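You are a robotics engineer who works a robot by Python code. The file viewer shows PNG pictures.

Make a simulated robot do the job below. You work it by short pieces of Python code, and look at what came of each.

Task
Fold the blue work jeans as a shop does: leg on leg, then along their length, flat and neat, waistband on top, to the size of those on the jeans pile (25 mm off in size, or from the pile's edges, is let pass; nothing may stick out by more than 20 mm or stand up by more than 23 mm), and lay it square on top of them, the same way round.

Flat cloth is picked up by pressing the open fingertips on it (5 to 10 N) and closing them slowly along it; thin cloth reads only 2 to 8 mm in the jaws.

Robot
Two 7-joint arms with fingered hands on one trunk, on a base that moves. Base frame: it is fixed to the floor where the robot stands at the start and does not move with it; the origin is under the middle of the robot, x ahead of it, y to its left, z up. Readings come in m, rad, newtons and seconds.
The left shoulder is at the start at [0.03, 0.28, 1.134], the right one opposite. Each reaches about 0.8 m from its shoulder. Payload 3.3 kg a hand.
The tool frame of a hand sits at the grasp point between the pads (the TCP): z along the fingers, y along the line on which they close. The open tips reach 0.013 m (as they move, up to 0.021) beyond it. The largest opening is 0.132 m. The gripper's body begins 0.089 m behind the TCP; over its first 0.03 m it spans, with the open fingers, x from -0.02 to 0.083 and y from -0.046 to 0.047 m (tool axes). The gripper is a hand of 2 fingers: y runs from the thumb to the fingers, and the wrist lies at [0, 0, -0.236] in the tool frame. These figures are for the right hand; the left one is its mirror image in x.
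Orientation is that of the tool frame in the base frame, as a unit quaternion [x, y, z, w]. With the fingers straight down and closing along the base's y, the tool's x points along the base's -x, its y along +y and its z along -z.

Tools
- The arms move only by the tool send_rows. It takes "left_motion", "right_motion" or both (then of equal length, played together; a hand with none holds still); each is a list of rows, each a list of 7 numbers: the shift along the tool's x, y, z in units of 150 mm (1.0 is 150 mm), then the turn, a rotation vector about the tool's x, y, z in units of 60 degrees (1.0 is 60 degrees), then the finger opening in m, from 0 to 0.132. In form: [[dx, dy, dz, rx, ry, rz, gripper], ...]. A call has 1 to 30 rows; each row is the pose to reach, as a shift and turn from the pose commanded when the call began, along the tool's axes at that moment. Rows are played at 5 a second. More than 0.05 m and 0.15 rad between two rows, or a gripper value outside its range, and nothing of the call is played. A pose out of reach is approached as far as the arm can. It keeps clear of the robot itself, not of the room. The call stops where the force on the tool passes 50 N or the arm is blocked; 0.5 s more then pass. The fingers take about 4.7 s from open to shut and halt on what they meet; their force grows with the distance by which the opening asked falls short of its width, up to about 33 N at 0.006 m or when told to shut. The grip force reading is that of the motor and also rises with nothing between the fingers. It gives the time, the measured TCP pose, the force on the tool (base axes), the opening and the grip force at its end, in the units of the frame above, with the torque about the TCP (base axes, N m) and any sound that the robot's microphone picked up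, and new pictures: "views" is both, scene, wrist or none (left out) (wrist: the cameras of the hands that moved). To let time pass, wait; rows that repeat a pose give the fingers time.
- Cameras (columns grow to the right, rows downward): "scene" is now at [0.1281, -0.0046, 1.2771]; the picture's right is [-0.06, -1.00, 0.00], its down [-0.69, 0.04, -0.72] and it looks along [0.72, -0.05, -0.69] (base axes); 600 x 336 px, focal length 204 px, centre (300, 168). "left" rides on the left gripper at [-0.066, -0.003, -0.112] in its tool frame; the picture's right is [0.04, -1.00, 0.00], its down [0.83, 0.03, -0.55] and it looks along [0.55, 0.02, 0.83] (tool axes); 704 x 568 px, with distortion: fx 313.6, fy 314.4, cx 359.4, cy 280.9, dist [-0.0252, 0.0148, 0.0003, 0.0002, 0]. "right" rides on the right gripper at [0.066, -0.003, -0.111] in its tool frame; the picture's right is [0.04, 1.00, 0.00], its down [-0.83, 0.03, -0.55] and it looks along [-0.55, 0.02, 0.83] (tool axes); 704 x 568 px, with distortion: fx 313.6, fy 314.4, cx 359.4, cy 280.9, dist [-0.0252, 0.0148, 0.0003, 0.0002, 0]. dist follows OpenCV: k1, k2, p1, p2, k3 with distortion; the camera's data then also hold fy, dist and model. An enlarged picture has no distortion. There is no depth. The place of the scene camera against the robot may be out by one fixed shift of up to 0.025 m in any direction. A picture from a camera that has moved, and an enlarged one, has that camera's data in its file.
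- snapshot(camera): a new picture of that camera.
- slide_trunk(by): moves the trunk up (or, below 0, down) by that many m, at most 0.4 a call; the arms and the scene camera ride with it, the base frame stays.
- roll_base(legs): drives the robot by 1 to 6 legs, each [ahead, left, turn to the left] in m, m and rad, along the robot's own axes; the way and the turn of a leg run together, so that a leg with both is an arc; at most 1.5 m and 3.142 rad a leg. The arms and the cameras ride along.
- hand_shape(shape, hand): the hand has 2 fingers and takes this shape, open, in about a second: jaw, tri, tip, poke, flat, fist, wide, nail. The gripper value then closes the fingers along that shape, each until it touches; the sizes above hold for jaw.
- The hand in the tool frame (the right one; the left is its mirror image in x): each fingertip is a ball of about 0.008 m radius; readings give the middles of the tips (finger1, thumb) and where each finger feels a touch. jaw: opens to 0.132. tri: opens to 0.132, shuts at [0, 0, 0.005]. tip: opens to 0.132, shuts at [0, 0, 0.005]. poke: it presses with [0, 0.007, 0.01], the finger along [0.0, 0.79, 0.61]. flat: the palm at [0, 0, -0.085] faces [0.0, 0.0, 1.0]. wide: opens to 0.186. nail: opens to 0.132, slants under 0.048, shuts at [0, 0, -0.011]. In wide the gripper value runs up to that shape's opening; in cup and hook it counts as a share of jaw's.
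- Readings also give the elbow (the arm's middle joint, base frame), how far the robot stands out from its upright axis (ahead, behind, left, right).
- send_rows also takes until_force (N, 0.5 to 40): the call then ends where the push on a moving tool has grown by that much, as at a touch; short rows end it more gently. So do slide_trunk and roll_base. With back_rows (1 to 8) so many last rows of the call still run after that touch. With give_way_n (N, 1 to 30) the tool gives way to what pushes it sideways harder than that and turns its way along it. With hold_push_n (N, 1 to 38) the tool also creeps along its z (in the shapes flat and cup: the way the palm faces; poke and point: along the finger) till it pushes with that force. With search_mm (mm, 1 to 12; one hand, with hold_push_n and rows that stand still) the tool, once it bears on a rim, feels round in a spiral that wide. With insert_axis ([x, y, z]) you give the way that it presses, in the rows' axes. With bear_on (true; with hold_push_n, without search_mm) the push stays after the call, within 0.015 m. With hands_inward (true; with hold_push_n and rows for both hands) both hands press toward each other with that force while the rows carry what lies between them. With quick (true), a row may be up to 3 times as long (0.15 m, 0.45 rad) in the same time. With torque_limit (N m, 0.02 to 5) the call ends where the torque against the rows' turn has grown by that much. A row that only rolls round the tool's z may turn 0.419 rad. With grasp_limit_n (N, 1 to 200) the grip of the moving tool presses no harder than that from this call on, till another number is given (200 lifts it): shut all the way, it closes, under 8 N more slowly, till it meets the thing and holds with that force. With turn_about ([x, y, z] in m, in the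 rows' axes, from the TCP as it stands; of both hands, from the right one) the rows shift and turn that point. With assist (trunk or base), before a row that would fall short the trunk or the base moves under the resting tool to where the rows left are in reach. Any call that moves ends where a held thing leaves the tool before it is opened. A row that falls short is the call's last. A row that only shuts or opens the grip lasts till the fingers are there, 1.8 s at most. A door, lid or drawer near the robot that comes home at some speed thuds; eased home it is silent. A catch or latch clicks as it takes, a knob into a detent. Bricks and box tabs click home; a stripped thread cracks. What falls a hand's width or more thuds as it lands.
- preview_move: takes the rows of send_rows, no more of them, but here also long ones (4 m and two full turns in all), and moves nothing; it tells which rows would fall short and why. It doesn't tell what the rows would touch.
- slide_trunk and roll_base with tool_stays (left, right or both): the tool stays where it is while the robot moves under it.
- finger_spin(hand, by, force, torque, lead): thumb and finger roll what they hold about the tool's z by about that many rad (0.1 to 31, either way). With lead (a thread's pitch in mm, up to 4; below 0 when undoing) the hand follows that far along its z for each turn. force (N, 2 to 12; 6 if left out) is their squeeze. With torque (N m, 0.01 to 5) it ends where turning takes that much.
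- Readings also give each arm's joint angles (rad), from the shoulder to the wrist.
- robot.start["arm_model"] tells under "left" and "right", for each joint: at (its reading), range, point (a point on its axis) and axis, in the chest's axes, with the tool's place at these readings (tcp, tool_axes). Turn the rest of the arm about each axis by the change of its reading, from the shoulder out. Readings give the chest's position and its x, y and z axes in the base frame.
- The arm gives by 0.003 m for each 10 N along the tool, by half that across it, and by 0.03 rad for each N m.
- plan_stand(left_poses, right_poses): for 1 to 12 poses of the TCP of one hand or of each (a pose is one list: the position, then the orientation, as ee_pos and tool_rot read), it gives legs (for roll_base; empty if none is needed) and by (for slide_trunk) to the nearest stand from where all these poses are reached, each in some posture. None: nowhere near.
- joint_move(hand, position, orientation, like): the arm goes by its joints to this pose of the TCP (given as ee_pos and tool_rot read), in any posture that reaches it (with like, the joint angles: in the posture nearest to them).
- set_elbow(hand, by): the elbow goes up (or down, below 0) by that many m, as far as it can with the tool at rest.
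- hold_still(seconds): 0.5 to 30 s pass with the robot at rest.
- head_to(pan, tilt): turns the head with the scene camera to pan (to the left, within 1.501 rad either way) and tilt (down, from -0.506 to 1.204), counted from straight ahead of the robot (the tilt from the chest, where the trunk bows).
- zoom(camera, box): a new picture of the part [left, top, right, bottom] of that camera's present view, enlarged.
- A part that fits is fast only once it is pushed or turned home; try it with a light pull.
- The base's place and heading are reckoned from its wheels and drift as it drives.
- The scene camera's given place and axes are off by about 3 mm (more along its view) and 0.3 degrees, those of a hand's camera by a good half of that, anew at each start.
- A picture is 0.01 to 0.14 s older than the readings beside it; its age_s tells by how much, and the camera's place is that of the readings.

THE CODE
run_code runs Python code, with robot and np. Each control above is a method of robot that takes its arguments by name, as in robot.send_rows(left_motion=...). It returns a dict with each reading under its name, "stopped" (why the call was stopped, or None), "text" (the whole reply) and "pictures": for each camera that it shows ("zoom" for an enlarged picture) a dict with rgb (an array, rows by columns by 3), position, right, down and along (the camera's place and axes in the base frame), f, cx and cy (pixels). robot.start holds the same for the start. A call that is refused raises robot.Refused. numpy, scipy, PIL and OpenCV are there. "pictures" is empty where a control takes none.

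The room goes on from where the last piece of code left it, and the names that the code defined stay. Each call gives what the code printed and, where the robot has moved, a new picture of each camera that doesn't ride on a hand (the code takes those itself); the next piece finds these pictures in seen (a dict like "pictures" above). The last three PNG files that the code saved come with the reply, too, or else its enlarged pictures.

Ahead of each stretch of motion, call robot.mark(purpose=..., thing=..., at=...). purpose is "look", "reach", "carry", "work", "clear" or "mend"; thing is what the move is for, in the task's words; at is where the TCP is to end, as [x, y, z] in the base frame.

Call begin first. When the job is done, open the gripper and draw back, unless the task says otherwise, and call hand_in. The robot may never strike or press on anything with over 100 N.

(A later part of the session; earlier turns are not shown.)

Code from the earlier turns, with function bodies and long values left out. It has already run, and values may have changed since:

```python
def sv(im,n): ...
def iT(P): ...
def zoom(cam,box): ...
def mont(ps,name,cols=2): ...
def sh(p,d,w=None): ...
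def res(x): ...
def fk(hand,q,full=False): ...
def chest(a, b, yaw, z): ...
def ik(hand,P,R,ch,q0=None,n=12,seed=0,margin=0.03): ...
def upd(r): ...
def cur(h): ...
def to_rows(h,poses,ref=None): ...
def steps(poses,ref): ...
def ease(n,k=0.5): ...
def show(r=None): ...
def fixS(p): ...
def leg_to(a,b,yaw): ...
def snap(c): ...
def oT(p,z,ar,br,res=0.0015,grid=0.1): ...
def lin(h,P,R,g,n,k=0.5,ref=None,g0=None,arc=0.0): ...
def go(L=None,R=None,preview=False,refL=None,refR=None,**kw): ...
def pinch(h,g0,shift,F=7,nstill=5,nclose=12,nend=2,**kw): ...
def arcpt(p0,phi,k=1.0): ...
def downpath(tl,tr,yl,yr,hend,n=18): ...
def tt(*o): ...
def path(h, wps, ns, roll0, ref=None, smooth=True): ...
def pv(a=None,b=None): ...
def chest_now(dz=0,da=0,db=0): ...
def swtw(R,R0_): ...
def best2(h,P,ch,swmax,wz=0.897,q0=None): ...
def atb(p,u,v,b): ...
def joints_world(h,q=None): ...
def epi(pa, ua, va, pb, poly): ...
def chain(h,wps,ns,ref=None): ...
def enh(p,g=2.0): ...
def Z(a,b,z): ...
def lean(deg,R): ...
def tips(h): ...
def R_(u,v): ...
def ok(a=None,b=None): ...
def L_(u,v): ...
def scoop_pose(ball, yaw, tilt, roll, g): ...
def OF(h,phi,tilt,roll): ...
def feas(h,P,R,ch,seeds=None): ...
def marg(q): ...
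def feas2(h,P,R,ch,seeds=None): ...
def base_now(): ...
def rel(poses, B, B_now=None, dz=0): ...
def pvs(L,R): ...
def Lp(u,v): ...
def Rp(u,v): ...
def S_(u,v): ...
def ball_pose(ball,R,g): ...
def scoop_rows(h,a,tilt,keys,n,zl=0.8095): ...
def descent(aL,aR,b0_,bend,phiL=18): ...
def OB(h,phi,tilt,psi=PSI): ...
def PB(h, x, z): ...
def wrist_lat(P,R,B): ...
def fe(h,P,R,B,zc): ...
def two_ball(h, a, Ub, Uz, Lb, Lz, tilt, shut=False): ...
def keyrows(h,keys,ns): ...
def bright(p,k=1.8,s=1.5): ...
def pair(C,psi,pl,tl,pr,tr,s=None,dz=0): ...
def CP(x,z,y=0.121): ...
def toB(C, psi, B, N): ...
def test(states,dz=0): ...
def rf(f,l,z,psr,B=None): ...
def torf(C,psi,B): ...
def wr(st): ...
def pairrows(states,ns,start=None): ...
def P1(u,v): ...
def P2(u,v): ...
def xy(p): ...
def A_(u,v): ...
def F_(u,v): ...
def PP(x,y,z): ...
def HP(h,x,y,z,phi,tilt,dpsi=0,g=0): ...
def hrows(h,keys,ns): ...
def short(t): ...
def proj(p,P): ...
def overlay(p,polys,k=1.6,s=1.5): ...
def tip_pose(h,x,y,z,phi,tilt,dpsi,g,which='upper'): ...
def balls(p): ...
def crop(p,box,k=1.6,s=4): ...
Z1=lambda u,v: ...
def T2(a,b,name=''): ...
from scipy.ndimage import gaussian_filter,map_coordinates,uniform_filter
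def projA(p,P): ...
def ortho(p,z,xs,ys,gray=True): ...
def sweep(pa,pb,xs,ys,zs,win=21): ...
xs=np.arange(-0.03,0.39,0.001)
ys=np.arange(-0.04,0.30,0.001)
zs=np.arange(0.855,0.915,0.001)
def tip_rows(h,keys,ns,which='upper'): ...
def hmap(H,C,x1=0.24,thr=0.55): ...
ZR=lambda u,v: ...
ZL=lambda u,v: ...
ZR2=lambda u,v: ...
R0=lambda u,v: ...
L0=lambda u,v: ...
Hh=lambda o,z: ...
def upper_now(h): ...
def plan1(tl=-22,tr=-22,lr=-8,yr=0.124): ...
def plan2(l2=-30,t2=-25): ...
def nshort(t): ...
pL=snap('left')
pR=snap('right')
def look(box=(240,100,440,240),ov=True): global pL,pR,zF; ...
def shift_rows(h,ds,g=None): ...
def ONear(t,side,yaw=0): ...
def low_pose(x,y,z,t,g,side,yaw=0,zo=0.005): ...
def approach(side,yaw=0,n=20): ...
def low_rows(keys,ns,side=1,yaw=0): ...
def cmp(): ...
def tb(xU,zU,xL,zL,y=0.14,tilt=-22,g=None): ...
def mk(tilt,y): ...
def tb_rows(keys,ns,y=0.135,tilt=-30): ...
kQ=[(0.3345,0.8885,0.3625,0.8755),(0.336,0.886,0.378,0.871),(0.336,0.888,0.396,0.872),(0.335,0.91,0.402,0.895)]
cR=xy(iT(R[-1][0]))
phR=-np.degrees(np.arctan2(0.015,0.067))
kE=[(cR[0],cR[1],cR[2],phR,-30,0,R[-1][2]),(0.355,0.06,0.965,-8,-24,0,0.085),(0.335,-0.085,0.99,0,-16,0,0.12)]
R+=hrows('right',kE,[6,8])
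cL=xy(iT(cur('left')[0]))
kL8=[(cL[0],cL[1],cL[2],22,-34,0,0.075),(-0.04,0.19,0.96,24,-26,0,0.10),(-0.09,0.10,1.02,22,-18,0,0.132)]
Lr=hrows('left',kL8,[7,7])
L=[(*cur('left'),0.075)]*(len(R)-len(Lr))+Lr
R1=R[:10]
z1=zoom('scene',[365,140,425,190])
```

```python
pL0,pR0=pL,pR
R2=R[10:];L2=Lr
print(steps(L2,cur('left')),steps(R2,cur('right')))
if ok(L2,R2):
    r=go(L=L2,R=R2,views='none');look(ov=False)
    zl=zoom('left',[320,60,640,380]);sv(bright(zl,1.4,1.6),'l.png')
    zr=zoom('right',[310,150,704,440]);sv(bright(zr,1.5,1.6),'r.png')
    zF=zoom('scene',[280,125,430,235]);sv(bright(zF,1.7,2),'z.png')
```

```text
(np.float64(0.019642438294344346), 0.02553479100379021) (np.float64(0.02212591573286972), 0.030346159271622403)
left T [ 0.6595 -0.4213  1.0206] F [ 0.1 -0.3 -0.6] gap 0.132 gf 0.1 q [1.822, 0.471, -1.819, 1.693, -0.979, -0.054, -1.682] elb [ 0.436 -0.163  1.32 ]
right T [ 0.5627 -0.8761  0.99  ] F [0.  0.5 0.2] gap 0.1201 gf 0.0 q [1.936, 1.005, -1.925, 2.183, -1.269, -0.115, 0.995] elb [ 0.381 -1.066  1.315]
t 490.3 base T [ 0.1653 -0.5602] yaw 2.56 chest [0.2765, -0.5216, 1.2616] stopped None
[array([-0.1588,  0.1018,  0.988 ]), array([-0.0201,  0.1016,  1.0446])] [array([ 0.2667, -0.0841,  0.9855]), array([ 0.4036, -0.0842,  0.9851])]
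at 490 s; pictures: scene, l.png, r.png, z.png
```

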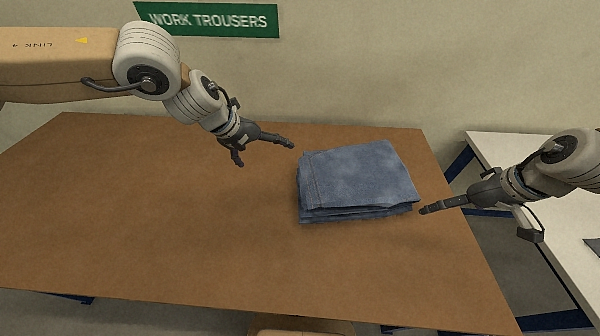

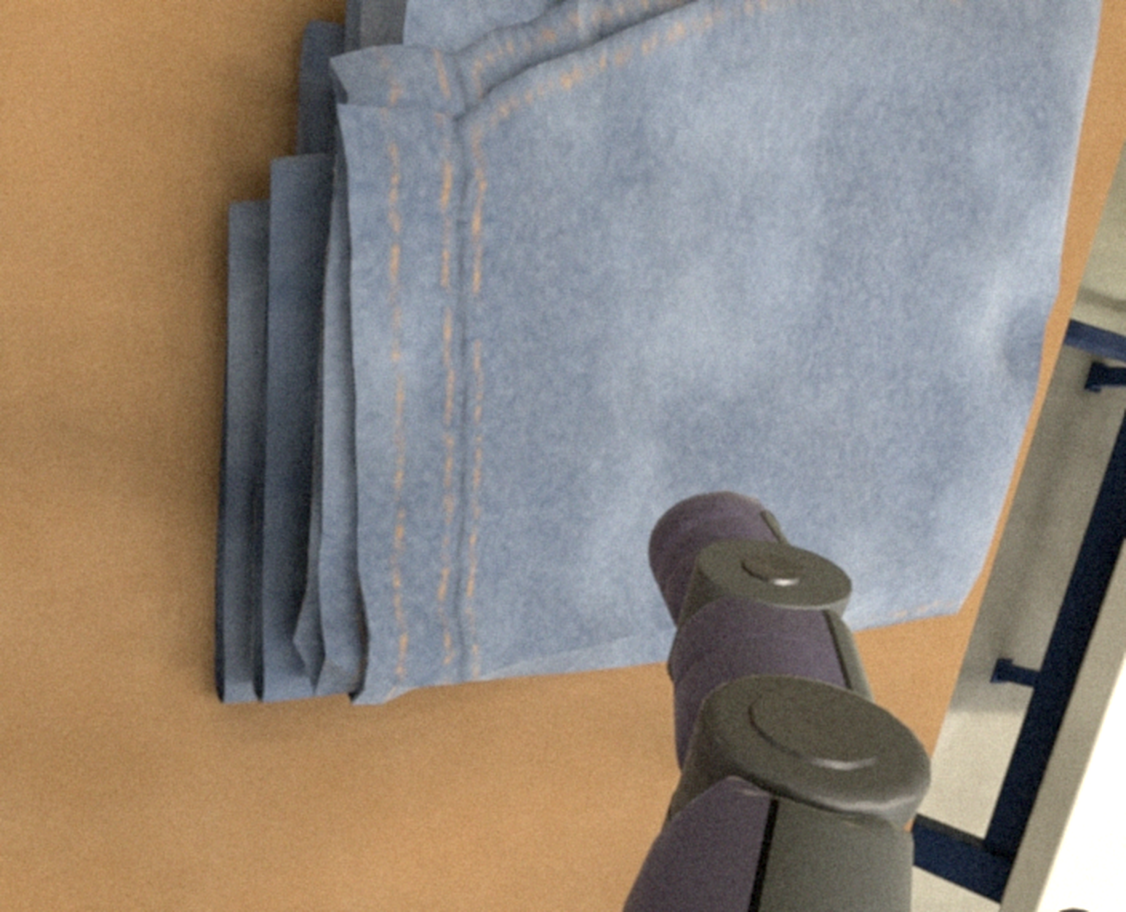

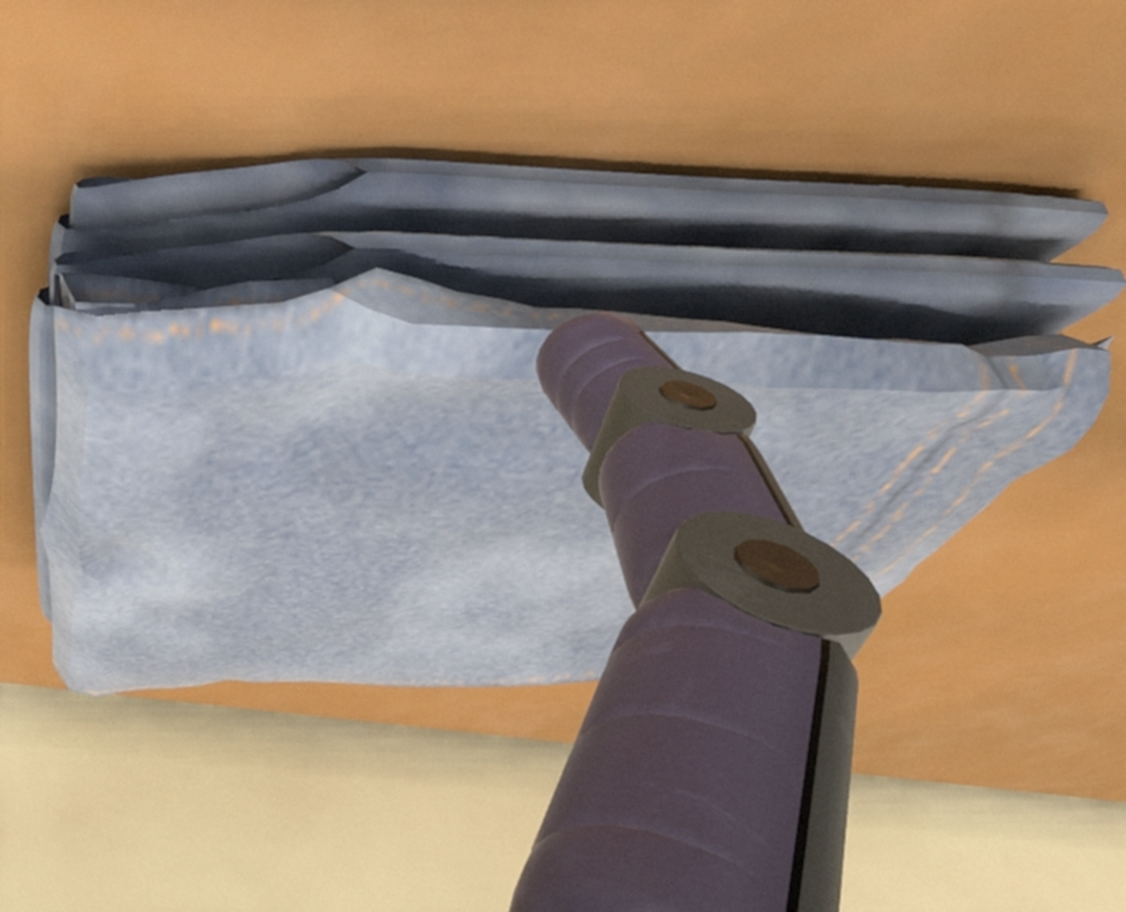

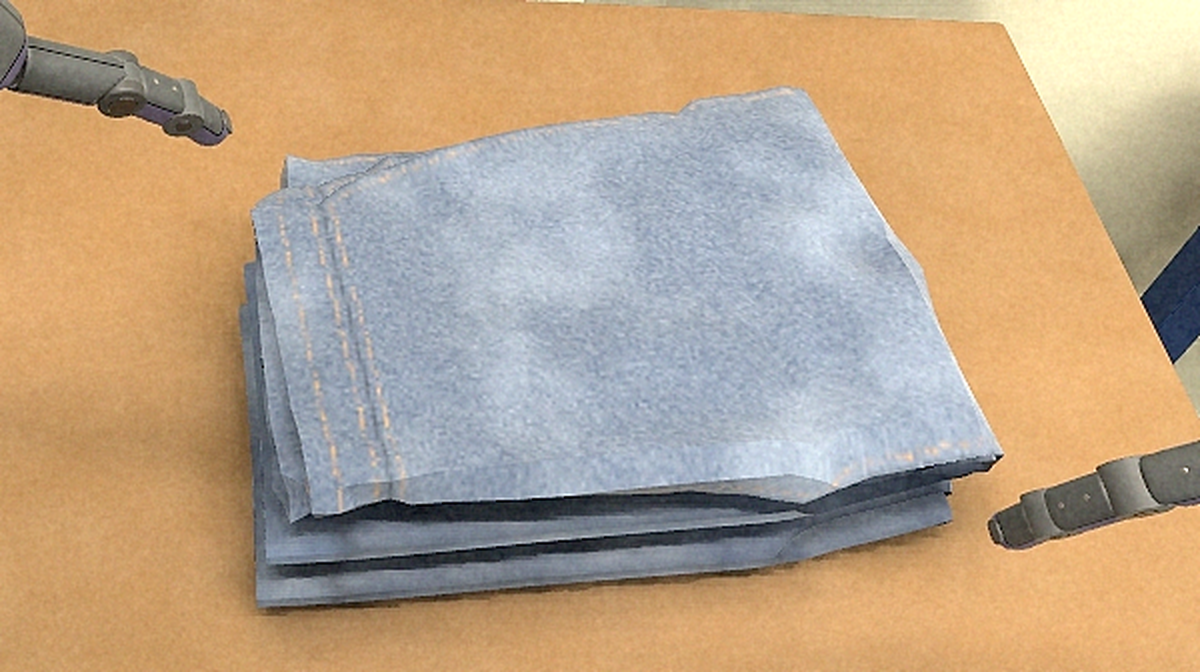

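```python
ZR=lambda u,v:(zr,u/1.6,v/1.6);ZL=lambda u,v:(zl,u/1.6,v/1.6)
L0=lambda u,v:(pL0,u/1.5,v/1.5);R0=lambda u,v:(pR0,u/1.5,v/1.5)
print(xy(iT(np.array(pL['position']))),xy(iT(np.array(pR['position']))))
T2(ZL(259,700),ZR(1118,268),'pile top near wb');T2(ZL(222,703),ZR(1104,201),'pile bottom near wb')
T2(ZL(271,159),L0(521,485),'pile top far wb');T2(ZL(229,202),L0(494,498),'pile bottom far wb')
T2(ZL(354,704),ZR(1108,350),'mine fly');T2(ZL(315,696),ZR(1112,338),'mine fly2');T2(ZL(368,645),ZR(1108,400),'mine fly shoulder')
T2(ZL(337,104),L0(572,479),'mine far top');T2(ZL(331,58),L0(566,428),'mine far low')
T2(ZL(293,640),F_(280,468),'mine fly low')
T2(ZL(958,612),ZR(62,310),'fold near top');T2(ZL(1058,295),ZR(42,535),'bump');T2(ZL(1058,295),R0(538,300),'bump2')
print('lowest ply edge',[Hh(ZL(*uv),0.87)[:2] for uv in[(293,640),(312,500),(322,300)]],'pile edge',[Hh(ZL(*uv),0.842)[:2] for uv in[(259,690),(264,450),(270,170)]])
print('right edges: mine',[Hh(ZR(*uv),0.872)[:2] for uv in[(52,275),(55,420),(52,660)]],'pile',[Hh(ZR(*uv),0.84)[:2] for uv in[(31,310),(30,420),(44,610)]])
print('near edges: mine',Hh(ZR(377,268),0.862),Hh(ZR(100,273),0.862),Hh(ZR(800,329),0.87),'pile',Hh(ZR(330,233),0.838),Hh(ZR(800,256),0.838))
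H,C=sweep(pL,pR,xs,ys,zs,31);hmap(H,C,0.37,0.6)
zl2=zoom('left',[380,0,660,200]);sv(bright(zl2,1.4,1.6),'l.png')
```

```text
[-0.1361  0.1291  1.138 ] [ 0.3368 -0.1794  1.0782]
pile top near wb [-0.0062  0.0078  0.837 ] 0.0002
pile bottom near wb [-0.0118 -0.0011  0.8107] 0.0002
pile top far wb [0.0044 0.2    0.8382] 0.0004
pile bottom far wb [6.000e-04 1.916e-01 8.096e-01] 0.0007
mine fly [0.0165 0.0139 0.8717] 0.0004
mine fly2 [0.0057 0.0164 0.8626] 0.0009
mine fly shoulder [0.0136 0.0333 0.8807] 0.0059
mine far top [0.0074 0.2058 0.8793] 0.0008
mine far low [0.0118 0.2218 0.867 ] 0.0004
mine fly low [0.0028 0.0355 0.8526] 0.0013
fold near top [0.354  0.0055 0.8776] 0.0025
bump [0.3701 0.1474 0.8766] 0.0057
bump2 [0.3665 0.1438 0.8759] 0.0095
lowest ply edge [array([-0.0069,  0.0409]), array([0.0013, 0.0889]), array([0.0058, 0.1524])] pile edge [array([-0.0083,  0.0137]), array([-0.0034,  0.1043]), array([0.0017, 0.1958])]
right edges: mine [array([ 0.3585, -0.0005]), array([0.3599, 0.0679]), array([0.3679, 0.267 ])] pile [array([0.3702, 0.0443]), array([0.3739, 0.1068]), array([0.3749, 0.2723])]
near edges: mine [2.577e-01 1.000e-04 8.620e-01] [0.3444 0.0065 0.862 ] [0.1194 0.0117 0.87  ] pile [0.2683 0.0058 0.838 ] [0.1067 0.0075 0.838 ]
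0.24    .    .    .    .    .    .    .    .    .    .    .    .    .    .    .    .    .    .    .    .    .    .    .    .
0.22    .    .    .    .    .    .    .    .    .    .    .    .    .    .    .    .    .    .    .    .    .    .    .    .
0.20    .    .    .    .    .    .    .    .    .    .    .    .    .    .    .    .    .    .    .    .    .    .    .    .
0.18    .    .    .    .    .    .    .    .    .    .    .  884    .    .    .    .    .    .    .    .    .    .    .    .
0.16    .    .    .    .    .    .    .    .    .    .    .    .    .  884    .    .    .    .    .    .    .    .    .    .
0.14    .    .    .    .    .    .    .    .    .    .    .    .    .  884    .    .    .    .    .    .    .    .    .    .
0.12    .    .    .    .    .    .    .    .    .    .    .    .    .    .    .    .    .    .    .    .    .    .    .    .
0.10    .    .    .    .    .    .    .    .    .    .    .    .    .    .    .    .    .    .    .    .    .    .    .  889
0.08  881  863    .    .    .    .    .    .    .    .    .  913    .    .    .    .    .    .    .  885    .    .  888  889
0.06    .    .    .  884  884    .    .    .    .    .    .    .    .    .    .    .    .    .    .    .  886    .  886  888
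0.04    .    .    .    .    .    .  912  909    .    .    .    .    .    .    .    .    .    .    .    .    .    .  915    .
0.02    .    .    .    .    .    .    .    .    .    .    .    .    .    .    .    .    .    .    .    .    .    .  915    .
x      10   25   40   55   70   85  100  115  130  145  160  175  190  205  220  235  250  265  280  295  310  325  340  355
at 490 s; pictures: l.png
```

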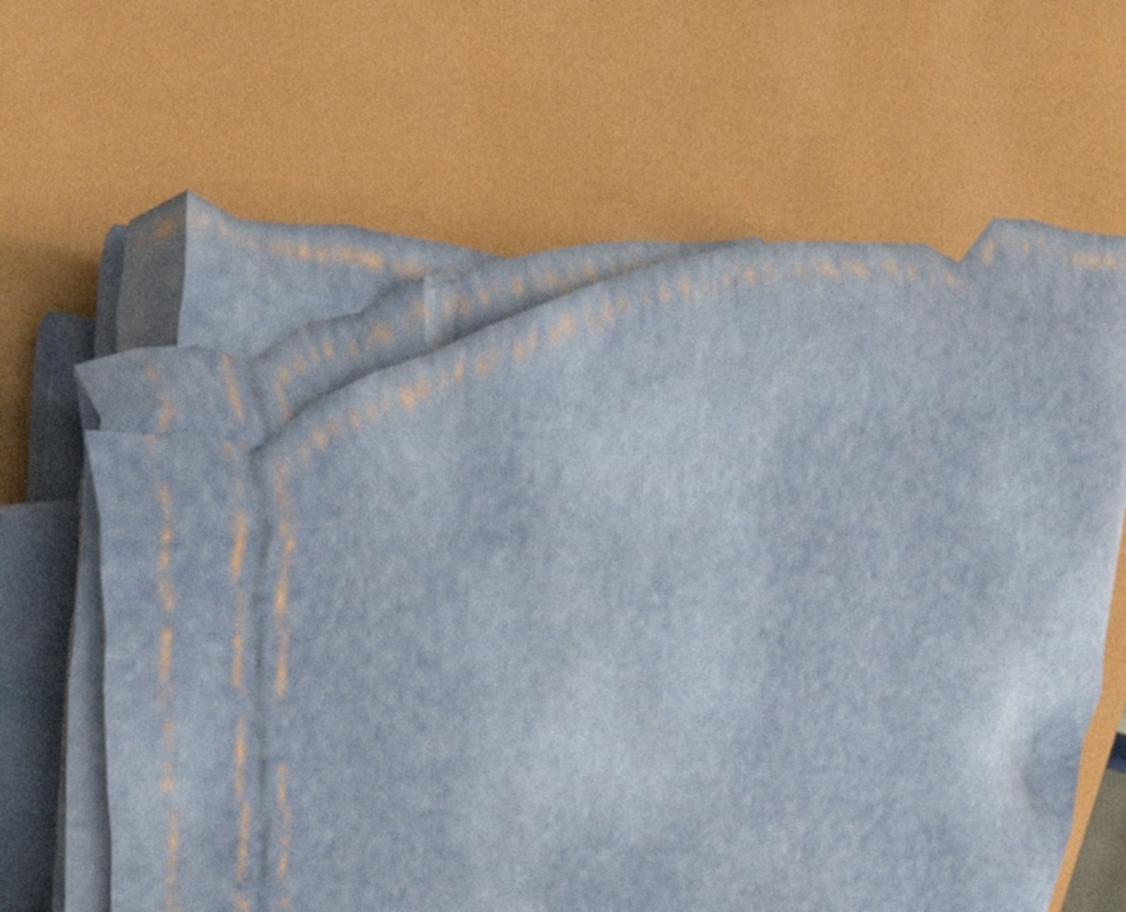

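```python
T2(ZR(985,390),F_(403,476),'crease at stitch 3');T2(ZR(1060,388),F_(337,480),'crease at stitch 1')
T2(ZR(985,390),ZL(472,650),'crease L/R');T2(ZR(1060,388),ZL(402,650),'crease L/R 2')
b=epi(zr,760/1.6,388/1.6,zl,[(480/1.6,672/1.6),(560/1.6,652/1.6),(670/1.6,632/1.6)]);print(xy(b[0]),b[1])
r=upd(robot.hold_still(seconds=1.0));zG=zoom('scene',[280,125,430,235])
d=np.abs(gaussian_filter(np.asarray(zG['rgb']).astype(float).mean(2),2)-gaussian_filter(np.asarray(zF['rgb']).astype(float).mean(2),2));print('change',d.max(),d.mean())
sv(bright(zG,1.7,2),'z.png')
```

```text
crease at stitch 3 [0.0612 0.0143 0.8832] 0.0064
crease at stitch 1 [0.0301 0.0182 0.8778] 0.006
crease L/R [0.0575 0.0275 0.882 ] 0.0035
crease L/R 2 [0.0296 0.0298 0.8784] 0.0046
[0.1319 0.0246 0.885 ] 1.5855298661866966e-05
change 4.118429565718515 0.6796185087038719
at 491 s; pictures: scene, z.png
```

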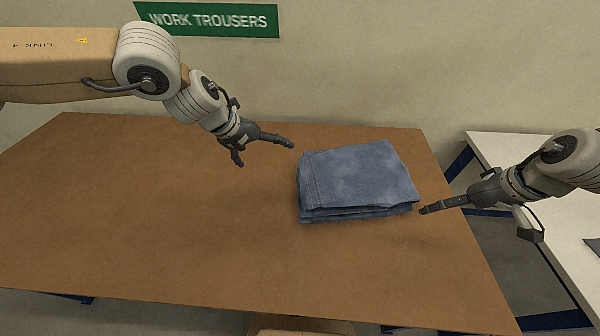

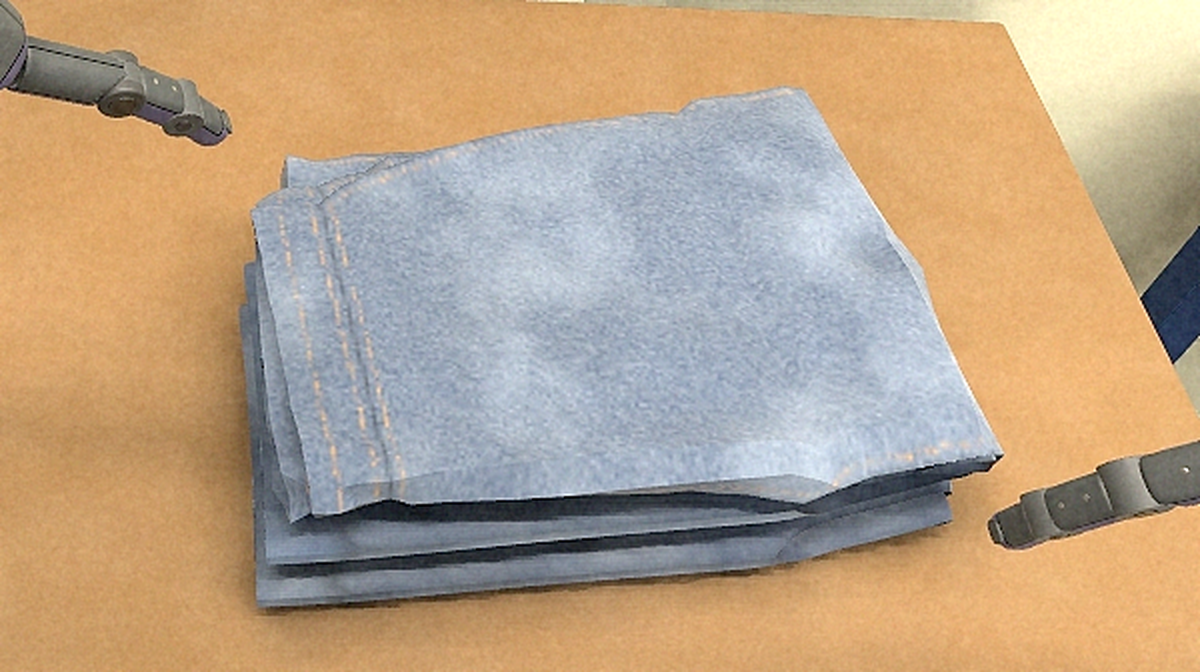

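Request:
hand_in()

```text
Handed in.
```

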